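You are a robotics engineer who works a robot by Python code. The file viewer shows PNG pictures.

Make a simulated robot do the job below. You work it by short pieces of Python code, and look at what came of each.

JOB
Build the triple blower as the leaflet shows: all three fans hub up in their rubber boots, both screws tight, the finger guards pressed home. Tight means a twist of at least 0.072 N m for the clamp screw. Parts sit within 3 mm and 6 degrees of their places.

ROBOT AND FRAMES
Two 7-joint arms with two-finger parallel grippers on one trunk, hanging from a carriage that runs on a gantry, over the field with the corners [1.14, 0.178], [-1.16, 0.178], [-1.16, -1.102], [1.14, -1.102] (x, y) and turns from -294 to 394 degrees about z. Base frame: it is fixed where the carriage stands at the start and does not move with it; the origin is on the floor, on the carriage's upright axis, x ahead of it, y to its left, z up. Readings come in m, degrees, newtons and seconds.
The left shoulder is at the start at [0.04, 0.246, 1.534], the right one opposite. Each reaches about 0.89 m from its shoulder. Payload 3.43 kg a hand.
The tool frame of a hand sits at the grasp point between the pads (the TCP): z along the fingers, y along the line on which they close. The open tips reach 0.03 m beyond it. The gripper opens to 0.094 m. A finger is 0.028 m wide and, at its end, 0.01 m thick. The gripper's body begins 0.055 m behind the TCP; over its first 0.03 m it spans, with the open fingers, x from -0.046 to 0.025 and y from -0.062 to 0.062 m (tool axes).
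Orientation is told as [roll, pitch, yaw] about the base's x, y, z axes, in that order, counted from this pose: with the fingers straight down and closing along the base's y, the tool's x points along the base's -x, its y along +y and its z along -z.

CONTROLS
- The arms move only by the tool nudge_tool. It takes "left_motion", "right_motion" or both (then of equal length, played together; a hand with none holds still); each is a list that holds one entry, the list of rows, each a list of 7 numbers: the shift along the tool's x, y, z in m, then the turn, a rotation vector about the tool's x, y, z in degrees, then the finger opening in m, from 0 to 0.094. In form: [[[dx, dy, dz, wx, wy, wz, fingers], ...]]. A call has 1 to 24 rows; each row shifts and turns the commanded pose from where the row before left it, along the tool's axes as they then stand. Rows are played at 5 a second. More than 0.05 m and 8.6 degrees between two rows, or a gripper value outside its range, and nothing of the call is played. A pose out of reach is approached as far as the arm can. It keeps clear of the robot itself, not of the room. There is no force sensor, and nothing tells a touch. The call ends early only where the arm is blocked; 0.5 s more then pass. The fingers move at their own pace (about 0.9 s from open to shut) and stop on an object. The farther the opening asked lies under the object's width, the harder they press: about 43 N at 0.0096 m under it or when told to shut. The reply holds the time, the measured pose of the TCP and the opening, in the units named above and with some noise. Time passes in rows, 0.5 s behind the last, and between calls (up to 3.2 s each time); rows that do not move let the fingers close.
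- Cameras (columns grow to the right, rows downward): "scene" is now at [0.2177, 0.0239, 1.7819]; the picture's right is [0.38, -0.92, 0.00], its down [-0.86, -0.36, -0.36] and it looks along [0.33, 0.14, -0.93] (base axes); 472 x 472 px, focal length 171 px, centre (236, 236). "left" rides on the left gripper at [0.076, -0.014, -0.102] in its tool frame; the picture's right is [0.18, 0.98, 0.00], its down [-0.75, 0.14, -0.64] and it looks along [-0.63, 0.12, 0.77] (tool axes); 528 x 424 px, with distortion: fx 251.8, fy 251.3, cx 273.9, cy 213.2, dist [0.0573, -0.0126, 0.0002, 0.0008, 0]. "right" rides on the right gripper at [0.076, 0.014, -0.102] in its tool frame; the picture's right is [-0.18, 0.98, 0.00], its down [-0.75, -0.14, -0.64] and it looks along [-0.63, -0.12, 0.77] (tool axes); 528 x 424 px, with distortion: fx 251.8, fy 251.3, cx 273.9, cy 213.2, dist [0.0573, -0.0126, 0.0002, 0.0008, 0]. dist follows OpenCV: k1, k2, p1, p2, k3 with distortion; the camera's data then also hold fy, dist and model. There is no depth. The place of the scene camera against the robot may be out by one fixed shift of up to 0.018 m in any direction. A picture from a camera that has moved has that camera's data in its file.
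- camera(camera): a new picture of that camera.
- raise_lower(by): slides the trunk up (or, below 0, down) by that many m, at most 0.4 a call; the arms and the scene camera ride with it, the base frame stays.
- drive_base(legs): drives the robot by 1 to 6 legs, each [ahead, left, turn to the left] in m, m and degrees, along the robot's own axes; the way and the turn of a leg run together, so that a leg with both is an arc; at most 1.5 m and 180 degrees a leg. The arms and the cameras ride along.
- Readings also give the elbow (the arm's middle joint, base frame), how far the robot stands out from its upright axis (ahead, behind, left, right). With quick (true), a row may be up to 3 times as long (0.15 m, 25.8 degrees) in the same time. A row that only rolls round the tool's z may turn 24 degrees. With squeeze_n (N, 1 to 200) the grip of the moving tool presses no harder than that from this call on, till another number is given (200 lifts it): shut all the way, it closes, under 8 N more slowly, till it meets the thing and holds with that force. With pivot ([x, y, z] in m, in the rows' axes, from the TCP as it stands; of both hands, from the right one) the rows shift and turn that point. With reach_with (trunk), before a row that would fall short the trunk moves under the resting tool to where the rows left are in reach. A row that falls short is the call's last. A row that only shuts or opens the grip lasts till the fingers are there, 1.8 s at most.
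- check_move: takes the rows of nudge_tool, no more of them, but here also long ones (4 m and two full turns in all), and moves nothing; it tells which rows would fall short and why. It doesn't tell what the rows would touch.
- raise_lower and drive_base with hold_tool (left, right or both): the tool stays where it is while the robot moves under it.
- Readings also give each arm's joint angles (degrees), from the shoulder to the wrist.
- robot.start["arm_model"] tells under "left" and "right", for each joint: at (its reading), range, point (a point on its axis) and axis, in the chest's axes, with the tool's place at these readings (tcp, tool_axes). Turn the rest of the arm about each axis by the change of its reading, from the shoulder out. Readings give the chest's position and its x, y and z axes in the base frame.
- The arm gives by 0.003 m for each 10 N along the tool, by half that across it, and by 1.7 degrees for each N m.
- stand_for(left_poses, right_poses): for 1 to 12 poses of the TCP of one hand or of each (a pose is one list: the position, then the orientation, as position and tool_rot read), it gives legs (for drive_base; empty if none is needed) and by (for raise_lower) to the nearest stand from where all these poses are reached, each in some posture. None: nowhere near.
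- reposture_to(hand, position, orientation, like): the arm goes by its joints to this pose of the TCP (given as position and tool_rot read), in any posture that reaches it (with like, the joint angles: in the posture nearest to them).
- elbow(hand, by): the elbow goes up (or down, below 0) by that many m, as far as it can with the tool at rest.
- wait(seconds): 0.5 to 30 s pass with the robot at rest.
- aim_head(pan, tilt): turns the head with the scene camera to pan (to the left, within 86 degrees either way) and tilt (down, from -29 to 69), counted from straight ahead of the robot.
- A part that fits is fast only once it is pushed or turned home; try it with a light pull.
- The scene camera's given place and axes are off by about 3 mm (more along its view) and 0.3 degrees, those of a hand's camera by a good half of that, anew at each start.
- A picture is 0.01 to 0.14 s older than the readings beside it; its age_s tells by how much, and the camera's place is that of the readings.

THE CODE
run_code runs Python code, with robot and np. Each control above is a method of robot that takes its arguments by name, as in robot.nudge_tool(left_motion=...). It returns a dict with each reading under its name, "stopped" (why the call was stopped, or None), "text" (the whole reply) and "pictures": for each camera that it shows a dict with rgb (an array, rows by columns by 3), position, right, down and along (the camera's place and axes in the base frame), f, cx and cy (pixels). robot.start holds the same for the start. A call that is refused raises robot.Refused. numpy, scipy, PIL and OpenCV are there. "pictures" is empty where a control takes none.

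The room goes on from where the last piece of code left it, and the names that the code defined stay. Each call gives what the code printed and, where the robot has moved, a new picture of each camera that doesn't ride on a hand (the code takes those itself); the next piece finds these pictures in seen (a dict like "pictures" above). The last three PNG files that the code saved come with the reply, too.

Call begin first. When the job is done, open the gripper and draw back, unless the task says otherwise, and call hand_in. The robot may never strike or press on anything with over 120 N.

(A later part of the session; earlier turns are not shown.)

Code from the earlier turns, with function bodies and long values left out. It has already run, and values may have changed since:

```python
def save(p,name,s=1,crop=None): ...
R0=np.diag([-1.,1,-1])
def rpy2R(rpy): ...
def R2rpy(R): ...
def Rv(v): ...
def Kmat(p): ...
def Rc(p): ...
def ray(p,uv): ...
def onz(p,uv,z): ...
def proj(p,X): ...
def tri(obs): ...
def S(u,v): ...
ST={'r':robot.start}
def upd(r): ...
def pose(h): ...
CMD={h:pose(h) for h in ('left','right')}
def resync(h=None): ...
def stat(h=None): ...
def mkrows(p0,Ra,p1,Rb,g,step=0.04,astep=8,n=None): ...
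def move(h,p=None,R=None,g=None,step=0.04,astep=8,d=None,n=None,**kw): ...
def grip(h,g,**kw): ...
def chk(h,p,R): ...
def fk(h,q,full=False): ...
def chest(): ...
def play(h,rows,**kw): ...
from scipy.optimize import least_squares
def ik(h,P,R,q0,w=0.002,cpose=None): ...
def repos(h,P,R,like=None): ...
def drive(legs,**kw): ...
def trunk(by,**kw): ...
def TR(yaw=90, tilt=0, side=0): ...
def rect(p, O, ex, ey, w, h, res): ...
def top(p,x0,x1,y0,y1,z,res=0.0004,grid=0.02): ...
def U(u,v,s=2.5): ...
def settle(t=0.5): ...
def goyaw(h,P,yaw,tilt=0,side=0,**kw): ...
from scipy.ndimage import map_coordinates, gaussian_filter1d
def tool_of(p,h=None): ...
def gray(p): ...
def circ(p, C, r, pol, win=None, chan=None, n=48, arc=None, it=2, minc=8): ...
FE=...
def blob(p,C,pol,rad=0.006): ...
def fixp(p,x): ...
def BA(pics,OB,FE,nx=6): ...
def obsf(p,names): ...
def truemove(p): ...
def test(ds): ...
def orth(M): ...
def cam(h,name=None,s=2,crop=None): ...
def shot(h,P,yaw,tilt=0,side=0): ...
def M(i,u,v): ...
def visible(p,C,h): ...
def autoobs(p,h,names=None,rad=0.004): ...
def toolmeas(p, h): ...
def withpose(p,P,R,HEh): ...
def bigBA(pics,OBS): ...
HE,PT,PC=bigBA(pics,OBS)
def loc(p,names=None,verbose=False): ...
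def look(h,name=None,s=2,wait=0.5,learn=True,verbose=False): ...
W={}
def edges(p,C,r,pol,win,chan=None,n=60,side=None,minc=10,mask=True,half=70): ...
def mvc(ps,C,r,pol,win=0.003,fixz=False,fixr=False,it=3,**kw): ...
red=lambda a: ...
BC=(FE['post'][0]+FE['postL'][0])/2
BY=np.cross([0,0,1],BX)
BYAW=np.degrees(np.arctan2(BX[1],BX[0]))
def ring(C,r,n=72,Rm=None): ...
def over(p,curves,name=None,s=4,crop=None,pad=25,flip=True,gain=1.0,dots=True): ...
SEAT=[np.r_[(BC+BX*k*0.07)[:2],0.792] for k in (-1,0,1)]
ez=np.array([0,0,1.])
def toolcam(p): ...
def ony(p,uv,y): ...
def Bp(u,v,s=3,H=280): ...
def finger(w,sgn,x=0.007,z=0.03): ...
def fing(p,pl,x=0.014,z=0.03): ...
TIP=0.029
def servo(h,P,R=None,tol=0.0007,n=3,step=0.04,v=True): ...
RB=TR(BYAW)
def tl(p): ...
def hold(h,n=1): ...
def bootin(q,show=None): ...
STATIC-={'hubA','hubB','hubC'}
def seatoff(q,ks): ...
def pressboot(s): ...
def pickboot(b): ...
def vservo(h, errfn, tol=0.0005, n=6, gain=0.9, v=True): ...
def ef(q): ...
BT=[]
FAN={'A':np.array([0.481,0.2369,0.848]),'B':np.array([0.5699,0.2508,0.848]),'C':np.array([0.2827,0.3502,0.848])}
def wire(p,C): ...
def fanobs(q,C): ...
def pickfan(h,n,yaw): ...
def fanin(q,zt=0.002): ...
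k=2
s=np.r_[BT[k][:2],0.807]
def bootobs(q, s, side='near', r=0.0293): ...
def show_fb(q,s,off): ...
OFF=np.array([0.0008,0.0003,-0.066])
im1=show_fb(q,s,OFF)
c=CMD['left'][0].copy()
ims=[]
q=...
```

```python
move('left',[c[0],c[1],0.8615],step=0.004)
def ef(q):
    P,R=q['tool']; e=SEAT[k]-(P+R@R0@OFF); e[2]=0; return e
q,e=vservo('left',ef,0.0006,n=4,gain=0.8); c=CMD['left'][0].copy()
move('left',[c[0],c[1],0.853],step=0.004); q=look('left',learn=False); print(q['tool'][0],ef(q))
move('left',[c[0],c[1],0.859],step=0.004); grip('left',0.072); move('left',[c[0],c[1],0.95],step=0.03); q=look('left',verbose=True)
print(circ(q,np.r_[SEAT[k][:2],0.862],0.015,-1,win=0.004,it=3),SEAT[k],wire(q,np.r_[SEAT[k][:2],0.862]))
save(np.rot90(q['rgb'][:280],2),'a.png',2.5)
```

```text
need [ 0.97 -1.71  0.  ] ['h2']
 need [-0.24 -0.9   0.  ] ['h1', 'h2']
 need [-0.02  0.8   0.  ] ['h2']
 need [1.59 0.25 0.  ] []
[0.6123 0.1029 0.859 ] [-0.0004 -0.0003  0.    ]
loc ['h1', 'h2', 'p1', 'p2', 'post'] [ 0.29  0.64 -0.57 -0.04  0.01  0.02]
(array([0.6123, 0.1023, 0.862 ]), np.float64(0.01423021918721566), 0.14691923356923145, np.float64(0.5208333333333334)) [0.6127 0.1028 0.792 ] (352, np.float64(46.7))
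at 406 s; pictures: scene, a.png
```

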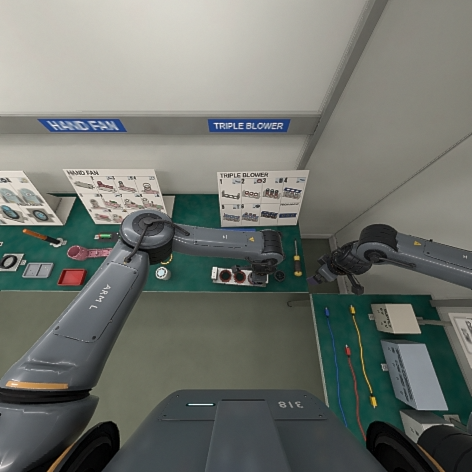

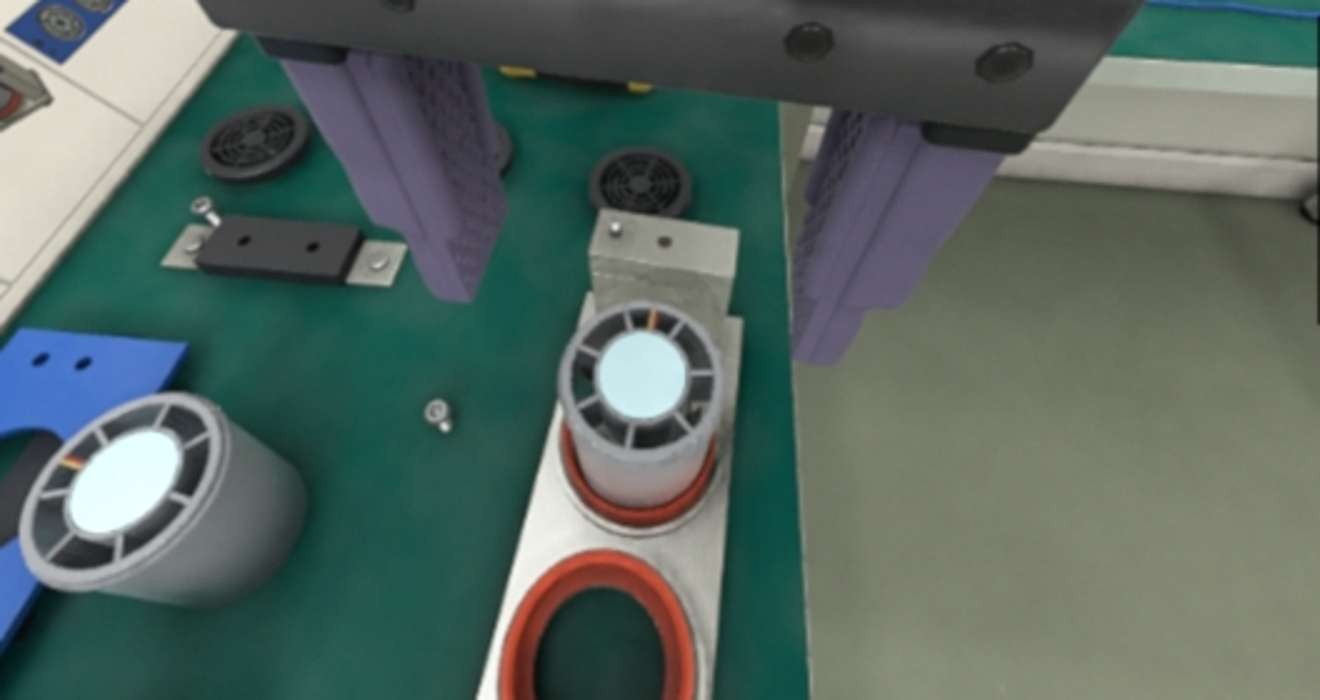

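```python
C=FAN['A']; goyaw('left',[C[0],C[1],0.955],-80); goyaw('left',[C[0],C[1],0.955],-156)
q=pickfan('left','A',-156); im0=fanin(q)
k=1; s=np.r_[BT[k][:2],0.807]
goyaw('left',[0.50,0.18,0.96],-80); q=servo('left',[s[0],s[1],0.955],RB,n=2); fanin(q)
move('left',[s[0]-0.0008,s[1]-0.0003,0.88],step=0.03); q=look('left',learn=False)
j=0; print(j,mvc([q],np.r_[BT[j][:2],0.807],0.0293,-1,fixz=True,fixr=True,chan=red,side='far',half=110,minc=30,mask=False,win=0.003),BT[j])
save(show_fb(q,s,OFF),'a.png')
```

```text
servo [-0.08 -0.93 -0.95] [-0.08  0.17  0.22] ['p4']
(array([0.4811, 0.237 , 0.848 ]), np.float64(0.015135685534702651), 0.09256759679606263, np.float64(0.8333333333333334))
 need [-0.77  0.36  0.  ] ['p4']
 need [0.24 0.27 0.  ] ['p4']
[0.4816 0.2367 0.8456]
0.0523
top (array([0.0007, 0.0003, 0.002 ]), np.float64(0.01522667482043076), 0.09122185910576582, np.float64(0.9375)) bottom (array([ 0.0007, -0.    , -0.066 ]), 0.025, 0.05, 60)
 servo [-0.81  0.68  1.57] [ 0.03 -0.3   0.01] ['p1', 'p2']
 servo [-0.83  0.39  0.97] [ 0.01 -0.25 -0.02] ['p1', 'p2']
top (array([0.0014, 0.0006, 0.002 ]), np.float64(0.014258109549662633), 0.1859610330221746, np.float64(0.6666666666666666)) bottom (array([ 0.0006, -0.    , -0.066 ]), 0.025, 0.05, 55)
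0 (array([0.4735, 0.1128, 0.807 ]), 0.0293, 0.05, 43) [0.4732 0.113  0.8059]
fan bottom - boot [1.17 0.8  8.22]
at 428 s; pictures: scene, a.png
```

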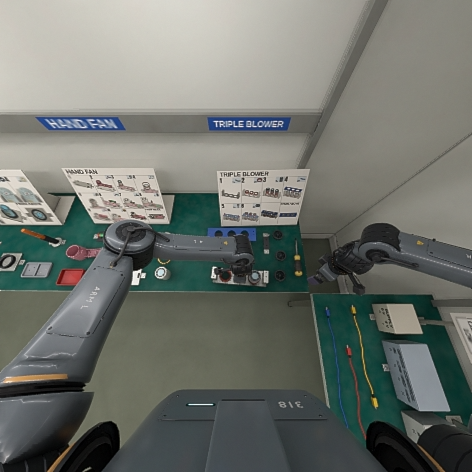

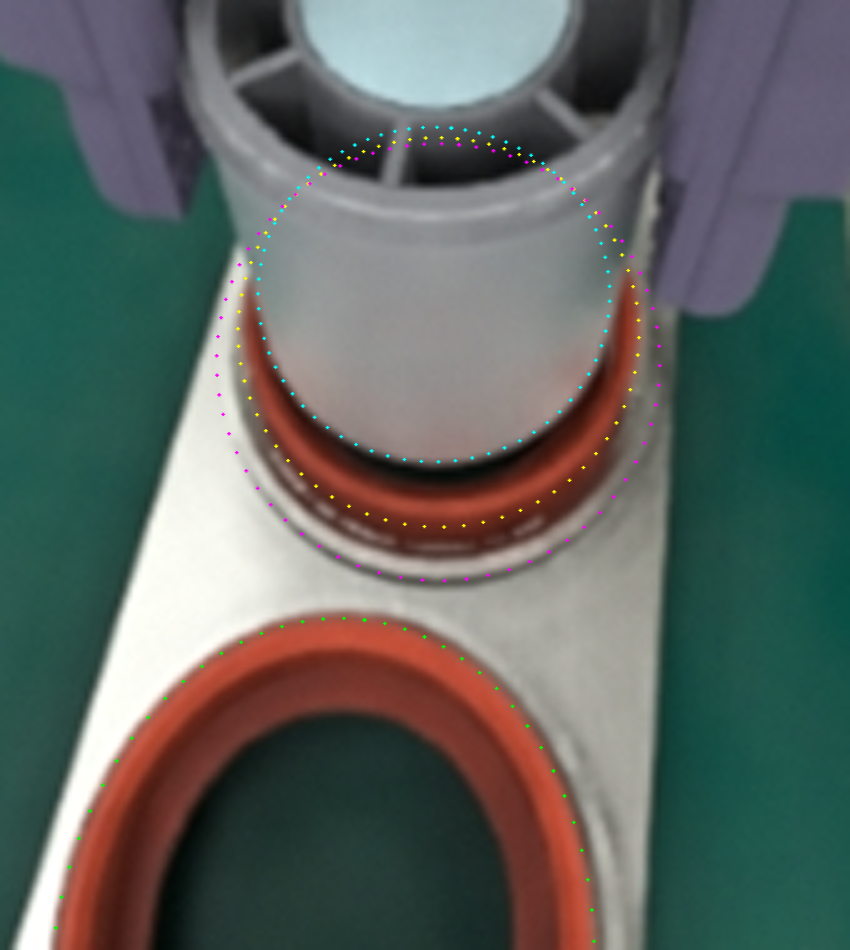

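```python
OFF=np.array([0.0007,0.0001,-0.066])
def ef(q):
    o=mvc([q],np.r_[BT[0][:2],0.807],0.0293,-1,fixz=True,fixr=True,chan=red,side='far',half=110,minc=30,mask=False,win=0.003)
    P,R=q['tool']; e=SEAT[k]+(o[0]-BT[0])-(P+R@R0@OFF); e[2]=0; return e
def setfan(ef):
    q,e=vservo('left',ef,0.0007,n=4,gain=0.8); c=CMD['left'][0].copy()
    for z in (0.870,0.862):
        move('left',[c[0],c[1],z],step=0.004); q=look('left',learn=False); print(z,q['tool'][0],ef(q))
    assert q['tool'][0][2]<0.8645
    q,e=vservo('left',ef,0.0007,n=3,gain=0.8); c=CMD['left'][0].copy()
    move('left',[c[0],c[1],0.853],step=0.004); q=look('left',learn=False); print(q['tool'][0],ef(q))
    move('left',[c[0],c[1],0.859],step=0.004); grip('left',0.072); move('left',[c[0],c[1],0.95],step=0.03); q=look('left',verbose=True)
    print(circ(q,np.r_[SEAT[k][:2],0.862],0.015,-1,win=0.004,it=3),SEAT[k],wire(q,np.r_[SEAT[k][:2],0.862]))
    return q
q=setfan(ef)
save(np.rot90(q['rgb'][:280],2),'a.png',2)
C=FAN['B']; chk('left',[C[0],C[1],0.95],TR(80))
```

```text
need [-1.22 -0.88  0.  ] []
 need [-0.22  0.18  0.  ] []
0.87 [0.5423 0.107  0.8719] [-0.0006  0.0016  0.    ]
0.862 [0.542  0.1065 0.8626] [-0.0008  0.0012  0.    ]
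 need [-0.8   1.17  0.  ] []
 need [-0.94  0.1   0.  ] []
 need [0.23 0.36 0.  ] []
[0.5422 0.1077 0.8592] [0.0001 0.0002 0.    ]
loc ['p1', 'p2', 'post'] [ 0.13  0.01 -0.23 -0.   -0.   -0.01]
(array([0.5425, 0.1088, 0.862 ]), np.float64(0.014158556670330072), 0.2062206968011746, np.float64(0.6041666666666666)) [0.5429 0.108  0.792 ] (356, np.float64(45.5))
every row is in reach
at 439 s; pictures: scene, a.png
```

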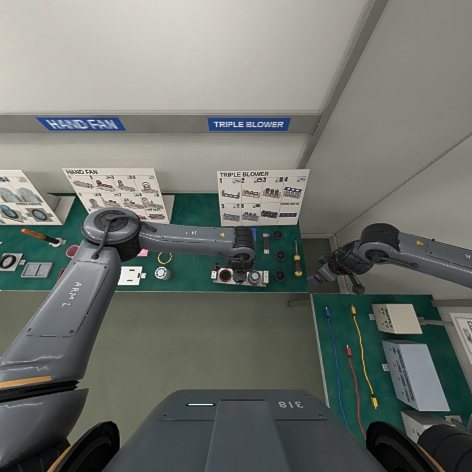

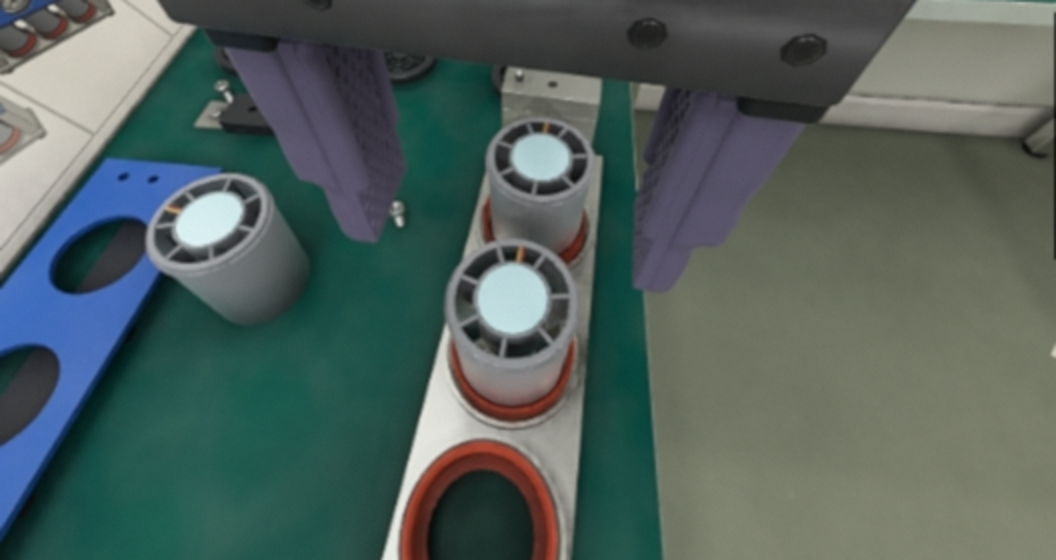

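```python
goyaw('left',[C[0],C[1],0.955],80)
q=pickfan('left','B',80); im0=fanin(q)
k=0; s=np.r_[BT[k][:2],0.807]
q=servo('left',[s[0],s[1],0.958],RB,n=2); fanin(q)
move('left',[s[0]-0.0008,s[1]-0.0003,0.885],step=0.03); q=look('left',learn=False,verbose=True)
save(show_fb(q,s,OFF),'a.png')
```

```text
servo [-0.82 -1.64 -0.39] [-0.29 -0.17 -0.33] ['h2', 'p1', 'p2', 'p3', 'p4']
 servo [-0.76 -0.15  0.24] [ 0.08  0.14 -0.05] ['h2', 'p1', 'p2', 's1', 'p3', 'p4']
(array([0.5697, 0.2507, 0.848 ]), np.float64(0.013463999263623934), 0.07930553331658541, np.float64(0.9791666666666666))
 need [ 0.08 -0.05  0.  ] ['p1', 'p2', 'p3', 'p4']
[0.5696 0.2505 0.8463]
0.0523
top (array([ 0.0009, -0.0005,  0.002 ]), np.float64(0.014238989059473416), 0.17384060465220808, np.float64(0.6458333333333334)) bottom (array([ 0.0009, -0.0006, -0.066 ]), 0.025, 0.05, 60)
 servo [ 2.24 -0.88 -0.21] [-0.12 -0.05  0.32] ['postL']
 servo [ 1.27  0.04 -1.07] [-0.14 -0.03 -0.16] ['postL']
top (array([0.0008, 0.0005, 0.002 ]), np.float64(0.01401787497734516), 0.1479472195757481, np.float64(0.5833333333333334)) bottom (array([ 0.0008, -0.0006, -0.066 ]), 0.025, 0.06, 50)
loc ['postL'] [-0.46  0.27 -0.07  0.    0.   -0.  ]
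fan bottom - boot [-0.41 -1.43 12.84]
at 457 s; pictures: scene, a.png
```

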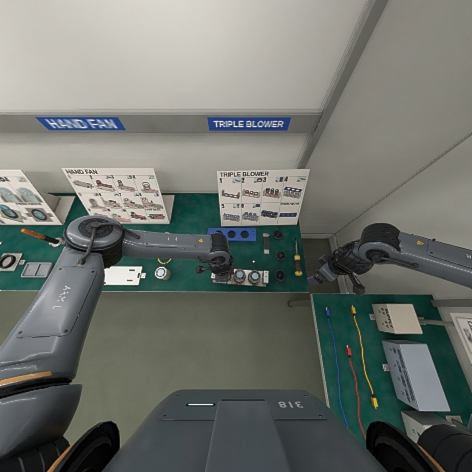

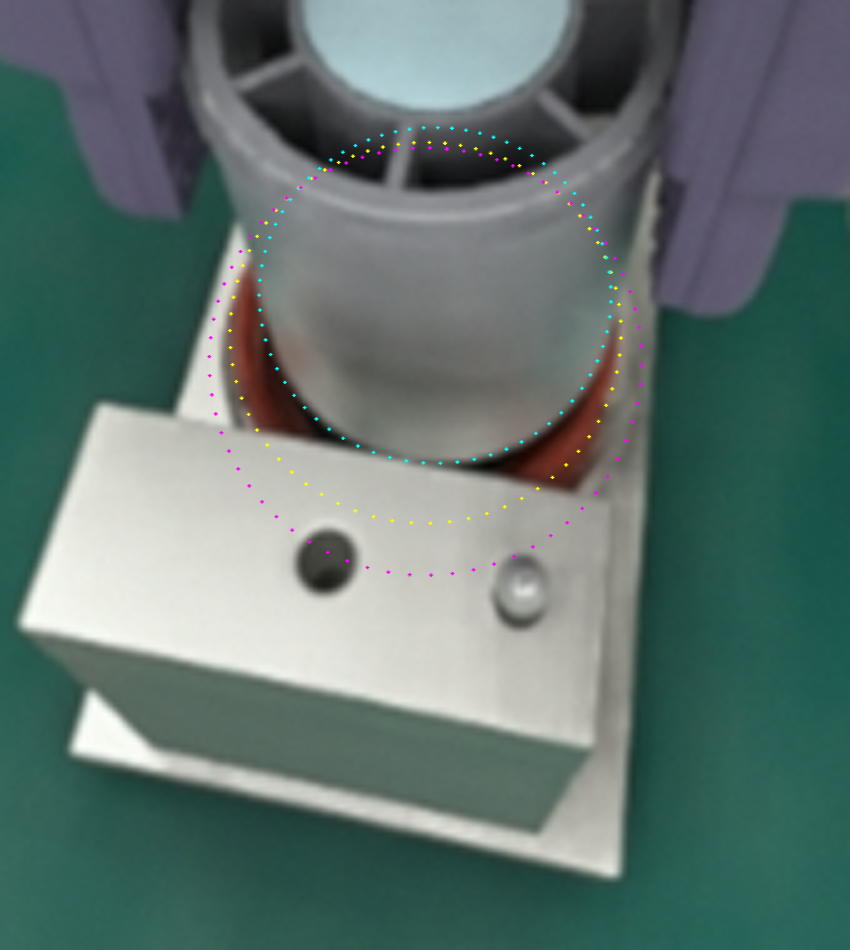

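```python
OFF=np.array([0.0008,-0.0005,-0.066])
move('left',d=[0.0004,0.0015,-0.006])
def ef(q):
    P,R=q['tool']; e=SEAT[k]-(P+R@R0@OFF); e[2]=0; return e
q=setfan(ef)
grip('left',0.094)
SV=[]
for a in [([0.52,0.14,0.98],60,-15),([0.58,0.12,0.98],0,-10),([0.54,0.11,0.98],-80,-10),([0.50,0.11,0.98],-150,-10)]:
    goyaw('left',*a); SV.append(look('left',verbose=True))
for j in range(3):
    o=mvc(SV,np.r_[SEAT[j][:2],0.862],0.0148,-1,win=0.002,minc=30); print(o,(o[0]-SEAT[j])*1000,[wire(q,o[0]) for q in SV[:3]])
save(top(SV[0],0.39,0.70,0.05,0.17,0.862,0.0002,0.01),'a.png')
goyaw('left',[0.46,0.25,0.96],0,0)
goyaw('left',[0.48,0.27,0.86],70,35); W['plate']=look('left','b.png',3)
```

```text
need [-0.42  0.78  0.  ] ['postL']
 need [-0.09 -0.14  0.  ] ['postL']
0.87 [0.4731 0.1141 0.8706] [-0.0009 -0.0001  0.    ]
0.862 [0.4731 0.1142 0.8608] [-0.001  -0.0002  0.    ]
 need [-0.89 -0.21  0.  ] ['postL']
 need [-0.9  -0.24  0.  ] ['postL']
 need [ 0.62 -0.18  0.  ] ['postL']
[0.4721 0.1142 0.8597] [ 0.0001 -0.0005  0.    ]
loc ['postL'] [ 0.57 -0.01  0.08 -0.   -0.01 -0.  ]
(array([0.473 , 0.1139, 0.862 ]), np.float64(0.014303278654315235), 0.14436980478457656, np.float64(0.5416666666666666)) [0.4731 0.1132 0.792 ] (356, np.float64(47.9))
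loc ['post', 'postL'] [ 0.33  0.83  0.45  0.01 -0.01 -0.02]
loc ['p1', 'p2', 'post', 's1'] [ 0.14 -0.21 -0.3  -0.02  0.   -0.01]
loc ['h2', 's1', 'postL'] [-0.7   0.46 -0.57  0.    0.03  0.01]
loc ['p3', 'p4', 'postL'] [-0.42  0.43 -0.05 -0.01 -0.   -0.02]
(array([0.4721, 0.1136, 0.8616]), np.float64(0.01513), 0.16, 159) [-0.9106  0.3437 69.5562] [(356, np.float64(47.1)), (356, np.float64(56.2)), (356, np.float64(52.3))]
(array([0.5417, 0.1082, 0.861 ]), np.float64(0.01363), 0.16, 236) [-1.1875  0.2377 68.9863] [(356, np.float64(44.8)), (356, np.float64(44.8)), (355, np.float64(48.1))]
(array([0.6133, 0.1018, 0.8588]), np.float64(0.01461), 0.36, 172) [ 0.6833 -1.0029 66.8032] [(356, np.float64(50.4)), (356, np.float64(40.0)), (63, np.float64(2.1))]
at 488 s; pictures: scene, a.png, b.png
```

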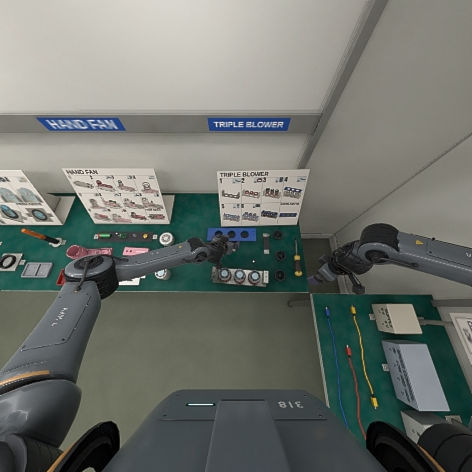

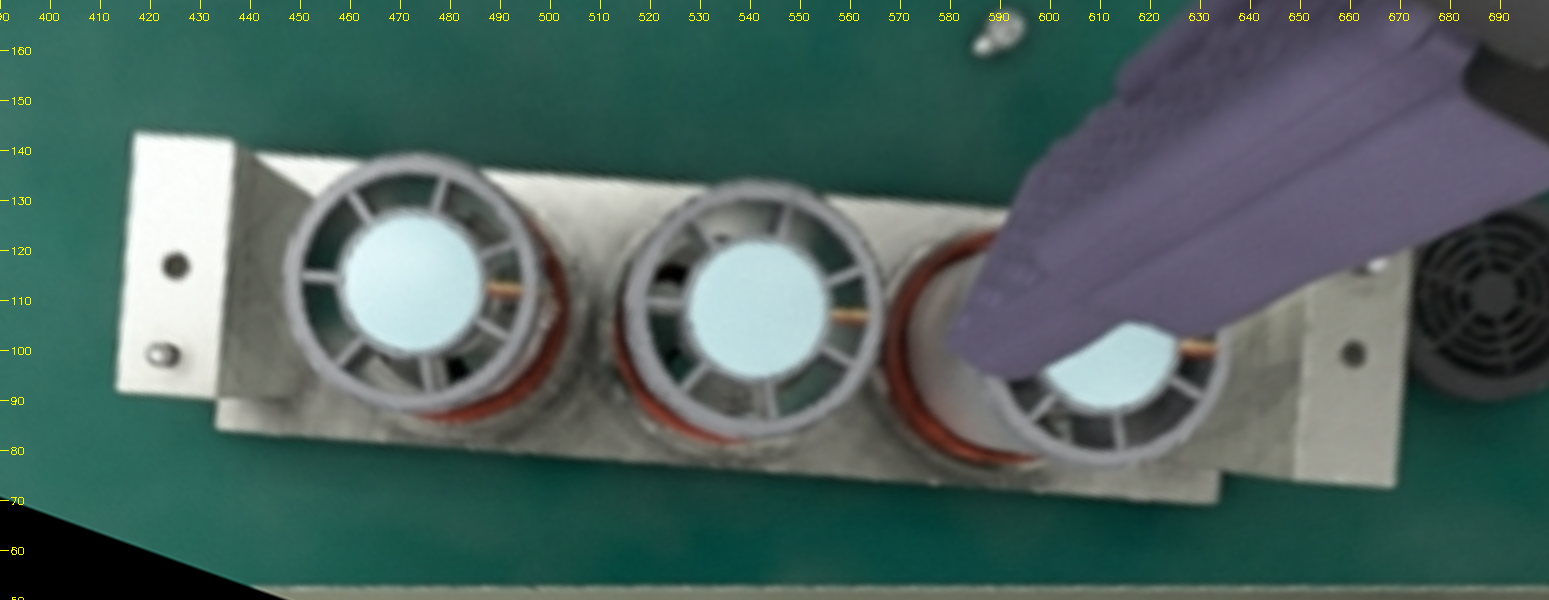

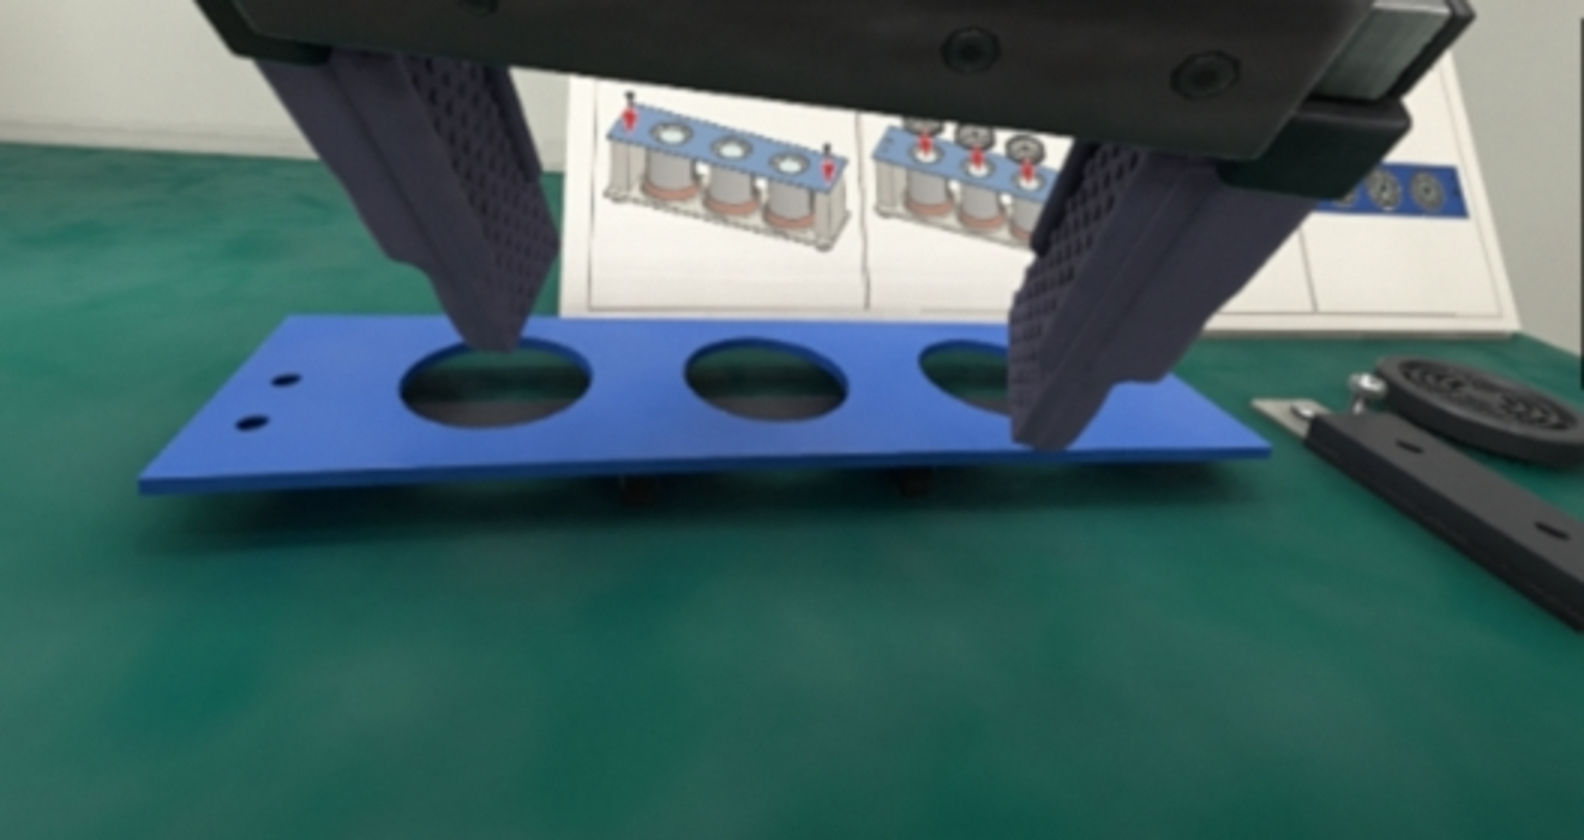

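```python
PCN=(FE['p1'][0]+FE['p4'][0])/2; PX=FE['p1'][0]-FE['p4'][0]; PYAW=np.degrees(np.arctan2(PX[1],PX[0])); print(PCN,PYAW)
blue=lambda a:a[...,2]-a[...,1]*0.5-a[...,0]*0.5
for j in (-1,0,1): print(mvc(PC,PCN+[0.07*j,0,0],0.0218,1,chan=blue,side='near',half=80,minc=30))
def rectc(C,Rm,a,b,n=40):
    pts=np.array([(a,b,0),(-a,b,0),(-a,-b,0),(a,-b,0),(a,b,0)])
    return C+np.vstack([np.linspace(p,q_,n) for p,q_ in zip(pts[:-1],pts[1:])])@Rm.T
im1=over(W['plate'],[rectc(PCN,np.eye(3),0.128,0.035),rectc(PCN-ez*0.003,np.eye(3),0.128,0.035)],'a.png',4,pad=15)
move('left',[0.48,0.25,0.93],TR(40,10))
RP=TR(PYAW); grip('left',0.086)
q=servo('left',[PCN[0],PCN[1],0.87],RP,n=2); stat('left')
over(q,[rectc(PCN,np.eye(3),0.128,0.035)[np.abs(rectc(PCN,np.eye(3),0.128,0.035)[:,0]-PCN[0])<0.08]]+[ring(PCN+[0.07*j,0,0],0.0218) for j in (-1,0,1)],'b.png',3,crop=(100,0,460,260))
```

```text
[0.4999 0.3328 0.798 ] -0.04778012401609273
(array([0.43  , 0.3329, 0.798 ]), np.float64(0.02279), 0.14, 1049)
(array([0.5   , 0.3329, 0.7981]), np.float64(0.02277), 0.14, 1070)
(array([0.57  , 0.3328, 0.7982]), np.float64(0.0228), 0.13, 985)
 servo [-0.77 -2.13  2.16] [-0.08  0.08 -0.3 ] []
 servo [-0.63 -0.17 -0.84] [-0.09  0.09 -0.19] []
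left [0.4995, 0.3327, 0.8693] [-0.1, 0.0, -0.2] w 0.0859 q [67.4, -18.4, -144.0, 15.4, -50.6, 33.7, 56.0] err mm [-0.2 -0.  -0.4]
at 494 s; pictures: scene, a.png, b.png
```

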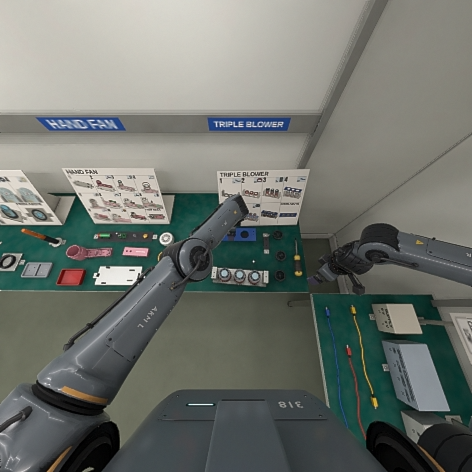

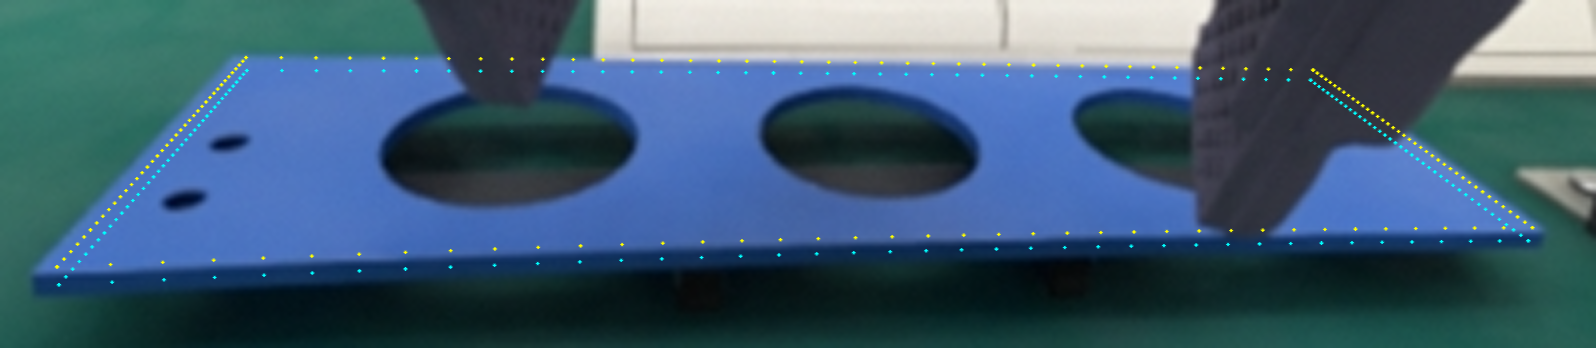

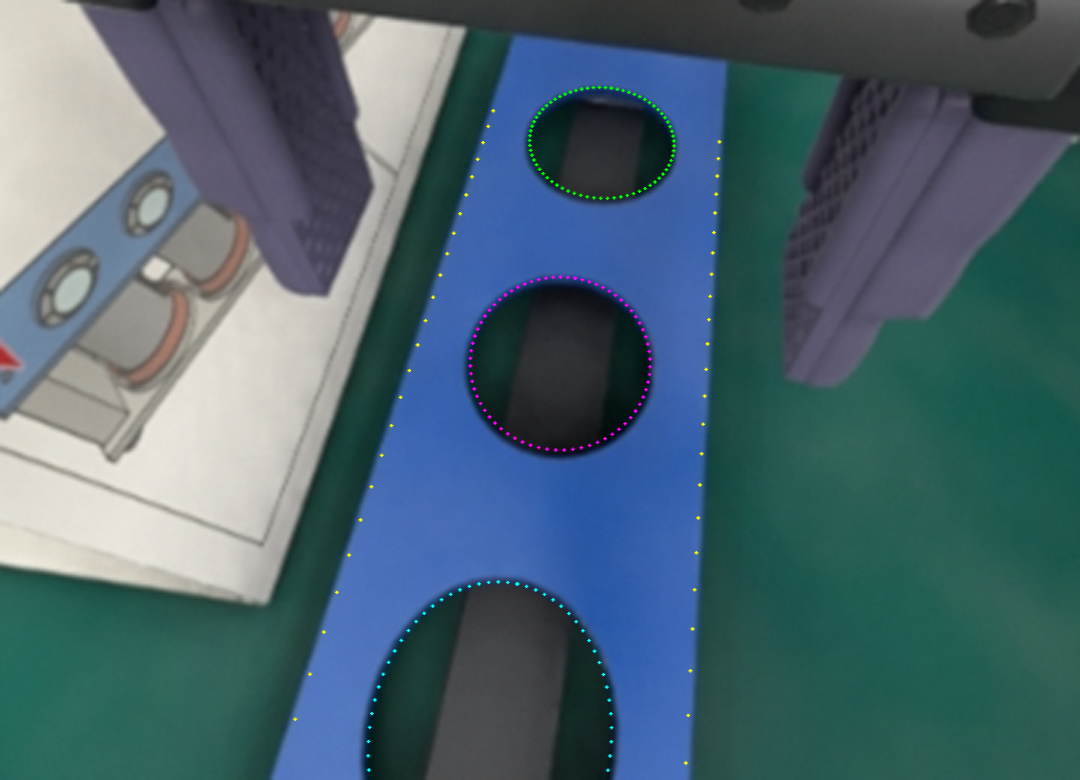

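```python
move('left',d=[0,0,0.08]); move('right',d=[0,0,0.05])
c1={h:(CMD[h][0].copy(),CMD[h][1].copy()) for h in CMD}
trunk(-0.07)
for h in CMD: CMD[h]=(0.5*(CMD[h][0]+c1[h][0]-[0,0,0.07]),c1[h][1])
q=servo('left',[PCN[0],PCN[1],0.86],RP,n=2); stat('left')
def plateobs(q,C,Rm=np.eye(3),js=(-1,0,1)):
    out=[]
    for j in js:
        try:
            o=mvc([q],C+Rm@[0.07*j,0,0],0.0228,1,fixz=True,fixr=True,chan=blue,side='near',half=85,minc=30,mask=False,win=0.003); out.append(o)
        except Exception: out.append(None)
    return out
def ef(q):
    o=plateobs(q,PCN,js=(0,))[0]; e=o[0]-q['tool'][0]; e[2]=0; return e
move('left',[PCN[0],PCN[1],0.835],step=0.02); vservo('left',ef,0.0007,n=4); c=CMD['left'][0].copy()
move('left',[c[0],c[1],0.790+TIP],step=0.01); q,e=vservo('left',ef,0.0007,n=3); print(q['tool'][0]); stat('left')
save(np.rot90(q['rgb'][:280],2),'a.png',2.5)
```

```text
chest [0.5366, -0.2475, 1.3334]
 servo [ 0.43 -0.3   0.21] [-0.04  0.03 -0.3 ] []
left [0.5001, 0.3323, 0.8598] [-0.1, 0.0, -0.3] w 0.0859 q [78.7, -7.4, -123.0, 38.6, -60.6, 16.2, 52.9] err mm [ 0.  -0.4 -0.3]
 need [-1.61  0.85  0.  ] []
 need [ 0.24 -0.14  0.  ] []
 need [-0.01 -0.16  0.  ] []
[0.5003 0.3324 0.8183]
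left [0.5003, 0.3325, 0.8182] [-0.1, 0.0, -0.3] w 0.0859 q [71.3, -14.5, -131.4, 22.6, -56.7, 23.9, 50.2] err mm [ 1.8 -1.1 -0.8]
at 503 s; pictures: scene, a.png
```

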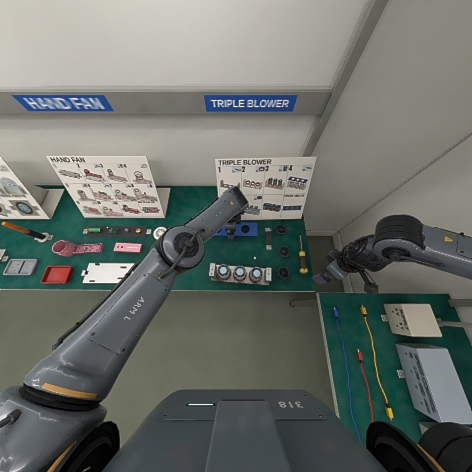

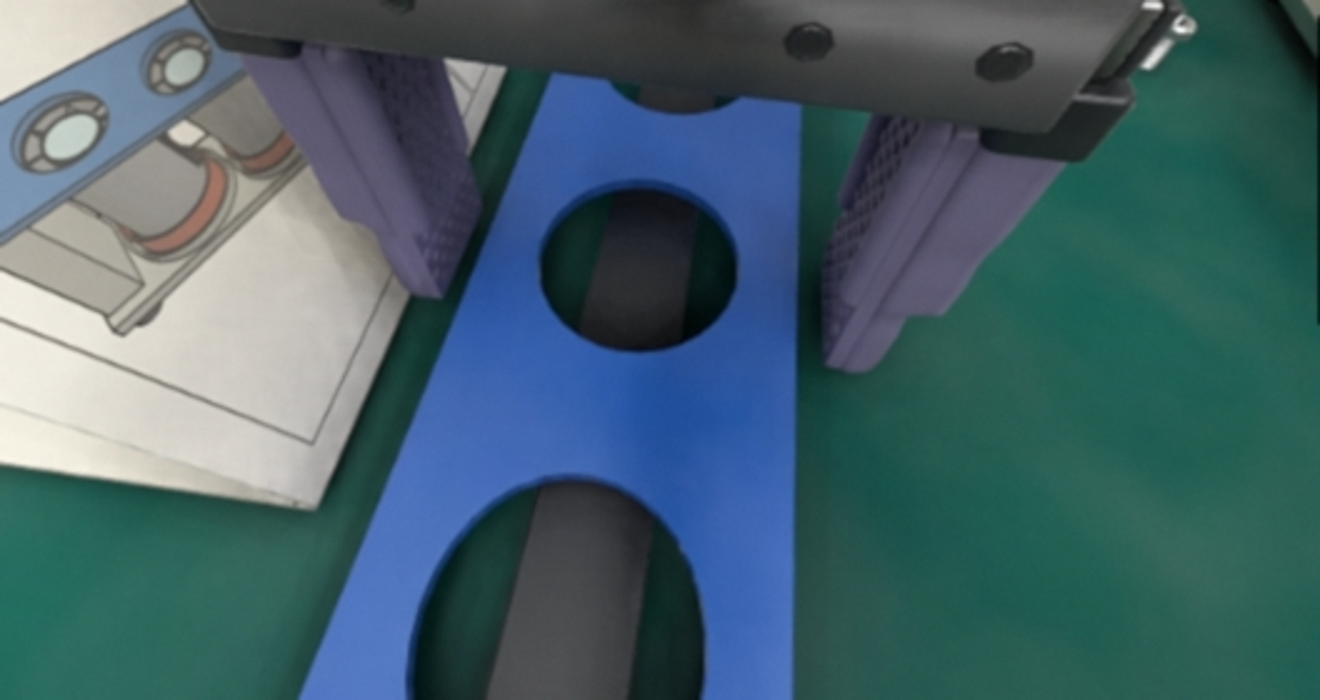

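```python
grip('left',0.0,squeeze_n=35); hold('left',2); stat('left')
STATIC-={'p1','p2','p3','p4'}
move('left',d=[0,0,0.02],step=0.008); move('left',d=[0,-0.03,0.07],step=0.03); q=look('left')
print(q['w'],plateobs(tl(q),np.array([0,0,-0.0205]),js=(-1,0)))
move('left',[BC[0],BC[1],0.915],RB,step=0.03,astep=2); q=look('left'); stat('left')
print(plateobs(tl(q),np.array([0,0,-0.0205]),js=(-1,0)))
move('right',[0.76,0.10,0.95],TR(180,20)); move('right',[0.725,0.10,0.905],TR(180,30)); qr=look('right','b.png',2.5,verbose=True); stat('right')
save(np.rot90(q['rgb'][:280],2),'a.png',2)
```

```text
left [0.5003, 0.3324, 0.8182] [-0.1, -0.1, -0.3] w 0.0713 q [71.3, -14.4, -131.3, 22.6, -56.7, 23.8, 50.2] err mm [ 1.8 -1.2 -0.8]
0.0713 [(array([-0.0702, -0.0004, -0.0205]), 0.0228, 0.05, 24), (array([ 0.    , -0.    , -0.0205]), 0.0228, 0.07, 60)]
left [0.5415, 0.1087, 0.9163] [-0.1, 0.0, -4.0] w 0.0713 q [83.6, 7.0, -110.4, 101.5, -70.4, -10.2, 89.4] err mm [-1.1  0.5  1. ]
[(array([-0.0701, -0.0004, -0.0205]), 0.0228, 0.06, 24), (array([-0.0001,  0.    , -0.0205]), 0.0228, 0.06, 60)]
right [0.7241, 0.1004, 0.9039] [0.1, -30.0, -179.8] w 0.0939 q [80.5, 61.4, -119.2, 118.6, -34.4, -1.5, 47.8] err mm [-0.7  0.5 -0.7]
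at 513 s; pictures: scene, b.png, a.png
```

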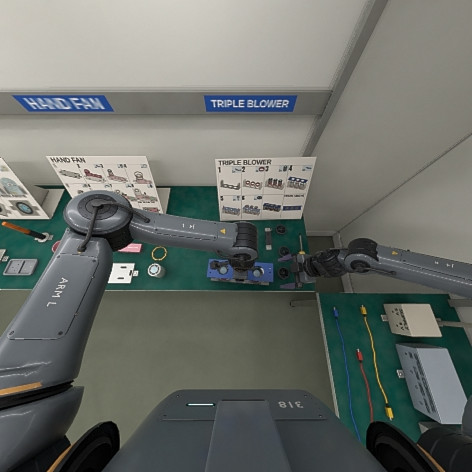

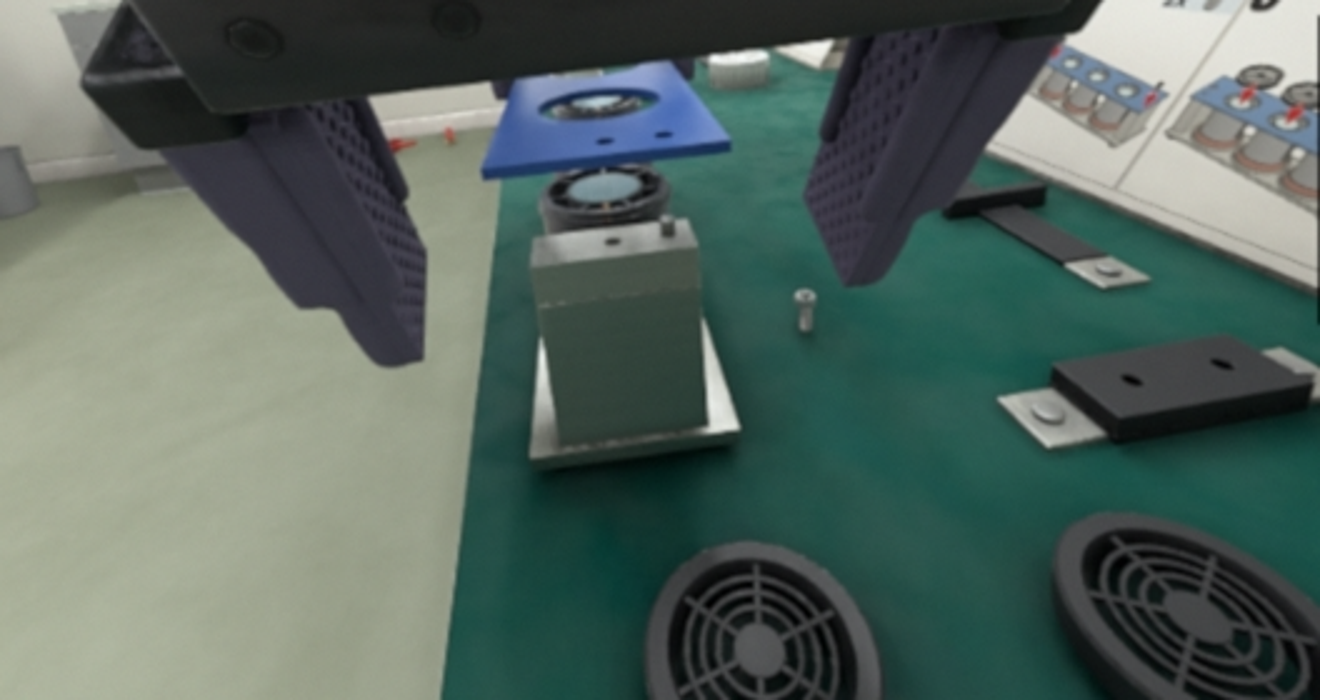

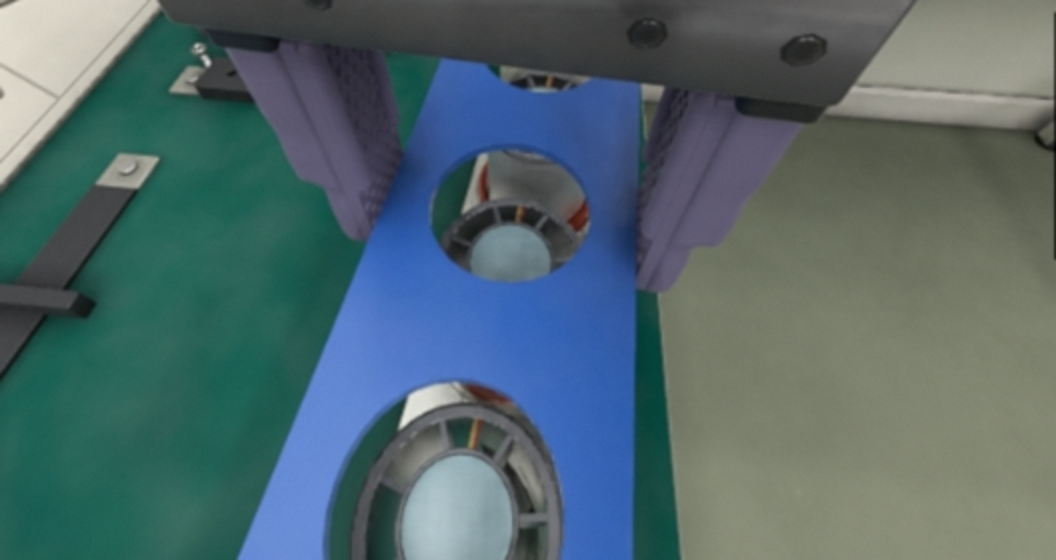

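```python
def lineedge(p,A,B,nrm,pol,win=0.003,chan=None,n=40,minc=20):
    G=gray(p) if chan is None else chan(p['rgb'].astype(float))
    Pn=np.linspace(A,B,n); rr=np.linspace(-win,win,41); X=Pn[:,None,:]+np.array(nrm)*rr[None,:,None]
    uv=proj(p,X.reshape(-1,3)).reshape(n,41,2); ok=(uv[...,0].min(1)>3)&(uv[...,0].max(1)<523)&(uv[...,1].min(1)>1)&(uv[...,1].max(1)<420)
    I=map_coordinates(G,[uv[...,1],uv[...,0]],order=3,mode='nearest'); g=gaussian_filter1d(I,1.2,axis=1,order=1,mode='nearest'); g=g*pol if pol else np.abs(g)
    j=g[:,2:-2].argmax(1)+2; ar=np.arange(n); a,b,c=g[ar,j-1],g[ar,j],g[ar,j+1]; off=np.clip((a-c)/(2*(a-2*b+c)-1e-9),-1,1)
    ok&=(I.max(1)-I.min(1)>minc)&(j>2)&(j<38)
    t=np.linspace(0,np.linalg.norm(np.array(B)-A),n)[ok]; d=(rr[j]+off*(rr[1]-rr[0]))[ok]
    s=least_squares(lambda x:(x[0]+x[1]*t-d)*1000,[np.median(d),0],loss='cauchy',f_scale=0.15,x_scale=[0.001,0.01])
    return s.x[0],s.x[1],float(np.median(np.abs(s.fun))),int(ok.sum())
t=tl(q)
for sg in (1,-1): 
    o=lineedge(t,[-0.075,sg*0.035,-0.0205],[-0.02,sg*0.035,-0.0205],[0,1,0],-sg,chan=blue); print(sg,o,np.degrees(o[1]))
move('right',[0.715,0.10,0.925],TR(180,12)); qr=look('right',verbose=True); qr0=qr
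print('left yaw',R2rpy(q['tool'][1]))
PINR=FE['post'][0]+BY*0.018; PINL=FE['postL'][0]-BY*0.018
def plate_model(q,off=np.array([0,0,-0.0205]),dyaw=0.3):
    P,R=q['tool']; Rm=R@R0@Rv([0,0,dyaw]); return P+R@R0@off,Rm
def holes(C,Rm): return {n:C+Rm@np.array(v) for n,v in dict(sR=[0.118,0,0],pR=[0.118,0.018,0],sL=[-0.118,0,0],pL=[-0.118,-0.018,0]).items()}
Cp,Rm=plate_model(q); H=holes(Cp,Rm); print(H)
for n in ('sR','pR'): print(n,circ(qr,blob(qr,H[n],1,0.004),0.0026,1,win=0.0018,it=3))
over(qr,[ring(H['sR'],0.0026,24),ring(H['pR'],0.0026,24),ring(FE['post'][0],0.0026,24),ring(PINR,0.002,24),ring(PINR+ez*0.005,0.002,24)],'a.png',8,pad=35)
```

```text
1 (np.float64(0.0009128921118251636), np.float64(0.003870626994082445), 0.020033262627650775, 40) 0.22177059083033238
-1 (np.float64(-0.0011981541919962155), np.float64(0.002520053957059072), 0.02598820331239937, 36) 0.14438845588472723
loc ['h1', 'h2', 'post', 's1'] [-0.91 -0.31  0.25 -0.    0.01  0.03]
left yaw [-0.0899 -0.0055 -3.9925]
{'sR': array([0.66  , 0.1009, 0.8952]), 'pR': array([0.6611, 0.1189, 0.8952]), 'sL': array([0.4245, 0.1161, 0.8952]), 'pL': array([0.4233, 0.0981, 0.8952])}
sR (array([0.6591, 0.1005, 0.8952]), np.float64(0.0026053210869284213), 0.12015945620370762, np.float64(0.9375))
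pR (array([0.6601, 0.1187, 0.8952]), np.float64(0.0025732382402648773), 0.14308017195544645, np.float64(1.0))
at 515 s; pictures: scene, a.png
```

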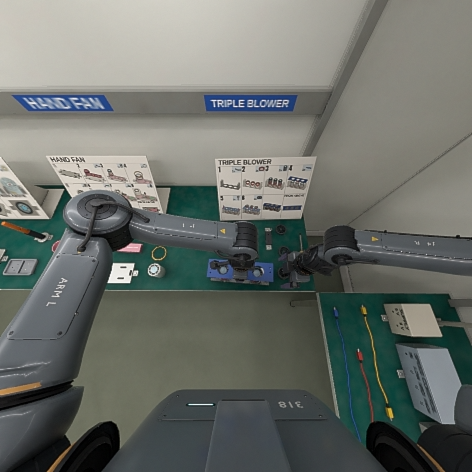

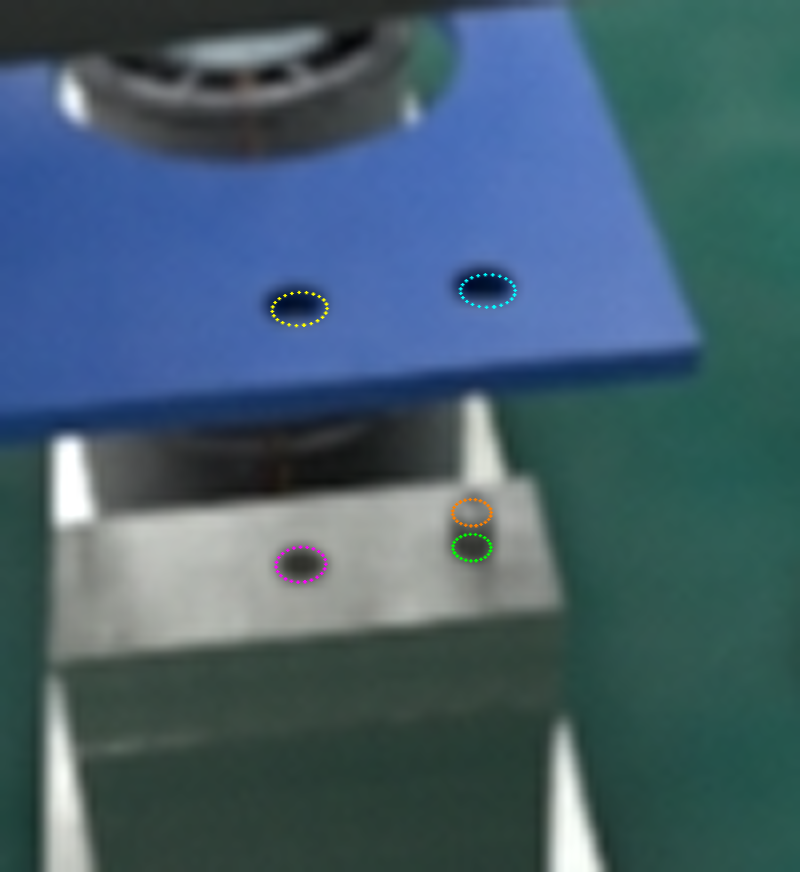

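```python
def fixedview(h,q0):
    p=cam(h); return withpose(p,*q0['tool'],HE[h])
move('left',[BC[0]+0.0003,BC[1]-0.0005,0.8945],TR(BYAW-0.19-0.15),step=0.01)
def ef(q,v=True):
    Cp,Rm=plate_model(q,dyaw=0.19); H=holes(Cp,Rm); qr=fixedview('right',qr0); ST['qr']=qr
    o=[circ(qr,blob(qr,H[n],1,0.004),0.0026,1,win=0.0018,it=3)[0] for n in ('sR','pR')]
    eR=0.5*(FE['post'][0]-o[0]+PINR-o[1]); yaw=np.degrees(np.arctan2(Rm[1,0],Rm[0,0]))
    hub=circ(q,[0.4721,0.1136,0.8616],0.0145,-1,win=0.002,it=3)
    eL=BC-Cp+(hub[0]-[0.4721,0.1136,0.8616])
    print('  right cam',(eR*1000).round(2),'left cam',(eL*1000).round(2),'yaw err',round(yaw-BYAW,2),'tilt',R2rpy(q['tool'][1])[:2].round(2))
    e=np.array([0.6*eL[0]+0.4*eR[0],0.5*eL[1]+0.5*eR[1],0]); return e
q,e=vservo('left',ef,0.0005,n=5,gain=0.8)
over(ST['qr'],[ring(PINR+ez*0.012,0.0026,24),ring(FE['post'][0]+ez*0.012,0.0026,24)],'a.png',8,pad=40)
```

```text
right cam [ -1.43   0.12 -12.08] left cam [ -0.65  -0.09 -12.18] yaw err -0.08 tilt [0.34 0.1 ]
 need [-0.96  0.01  0.  ] []
  right cam [ -1.46   0.09 -12.13] left cam [ -0.65  -0.15 -12.23] yaw err -0.08 tilt [0.34 0.1 ]
 need [-0.97 -0.03  0.  ] []
  right cam [ -0.02   0.03 -12.3 ] left cam [  0.38  -0.06 -12.34] yaw err -0.18 tilt [0.32 0.07]
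 need [ 0.22 -0.01  0.  ] []
at 518 s; pictures: scene, a.png
```

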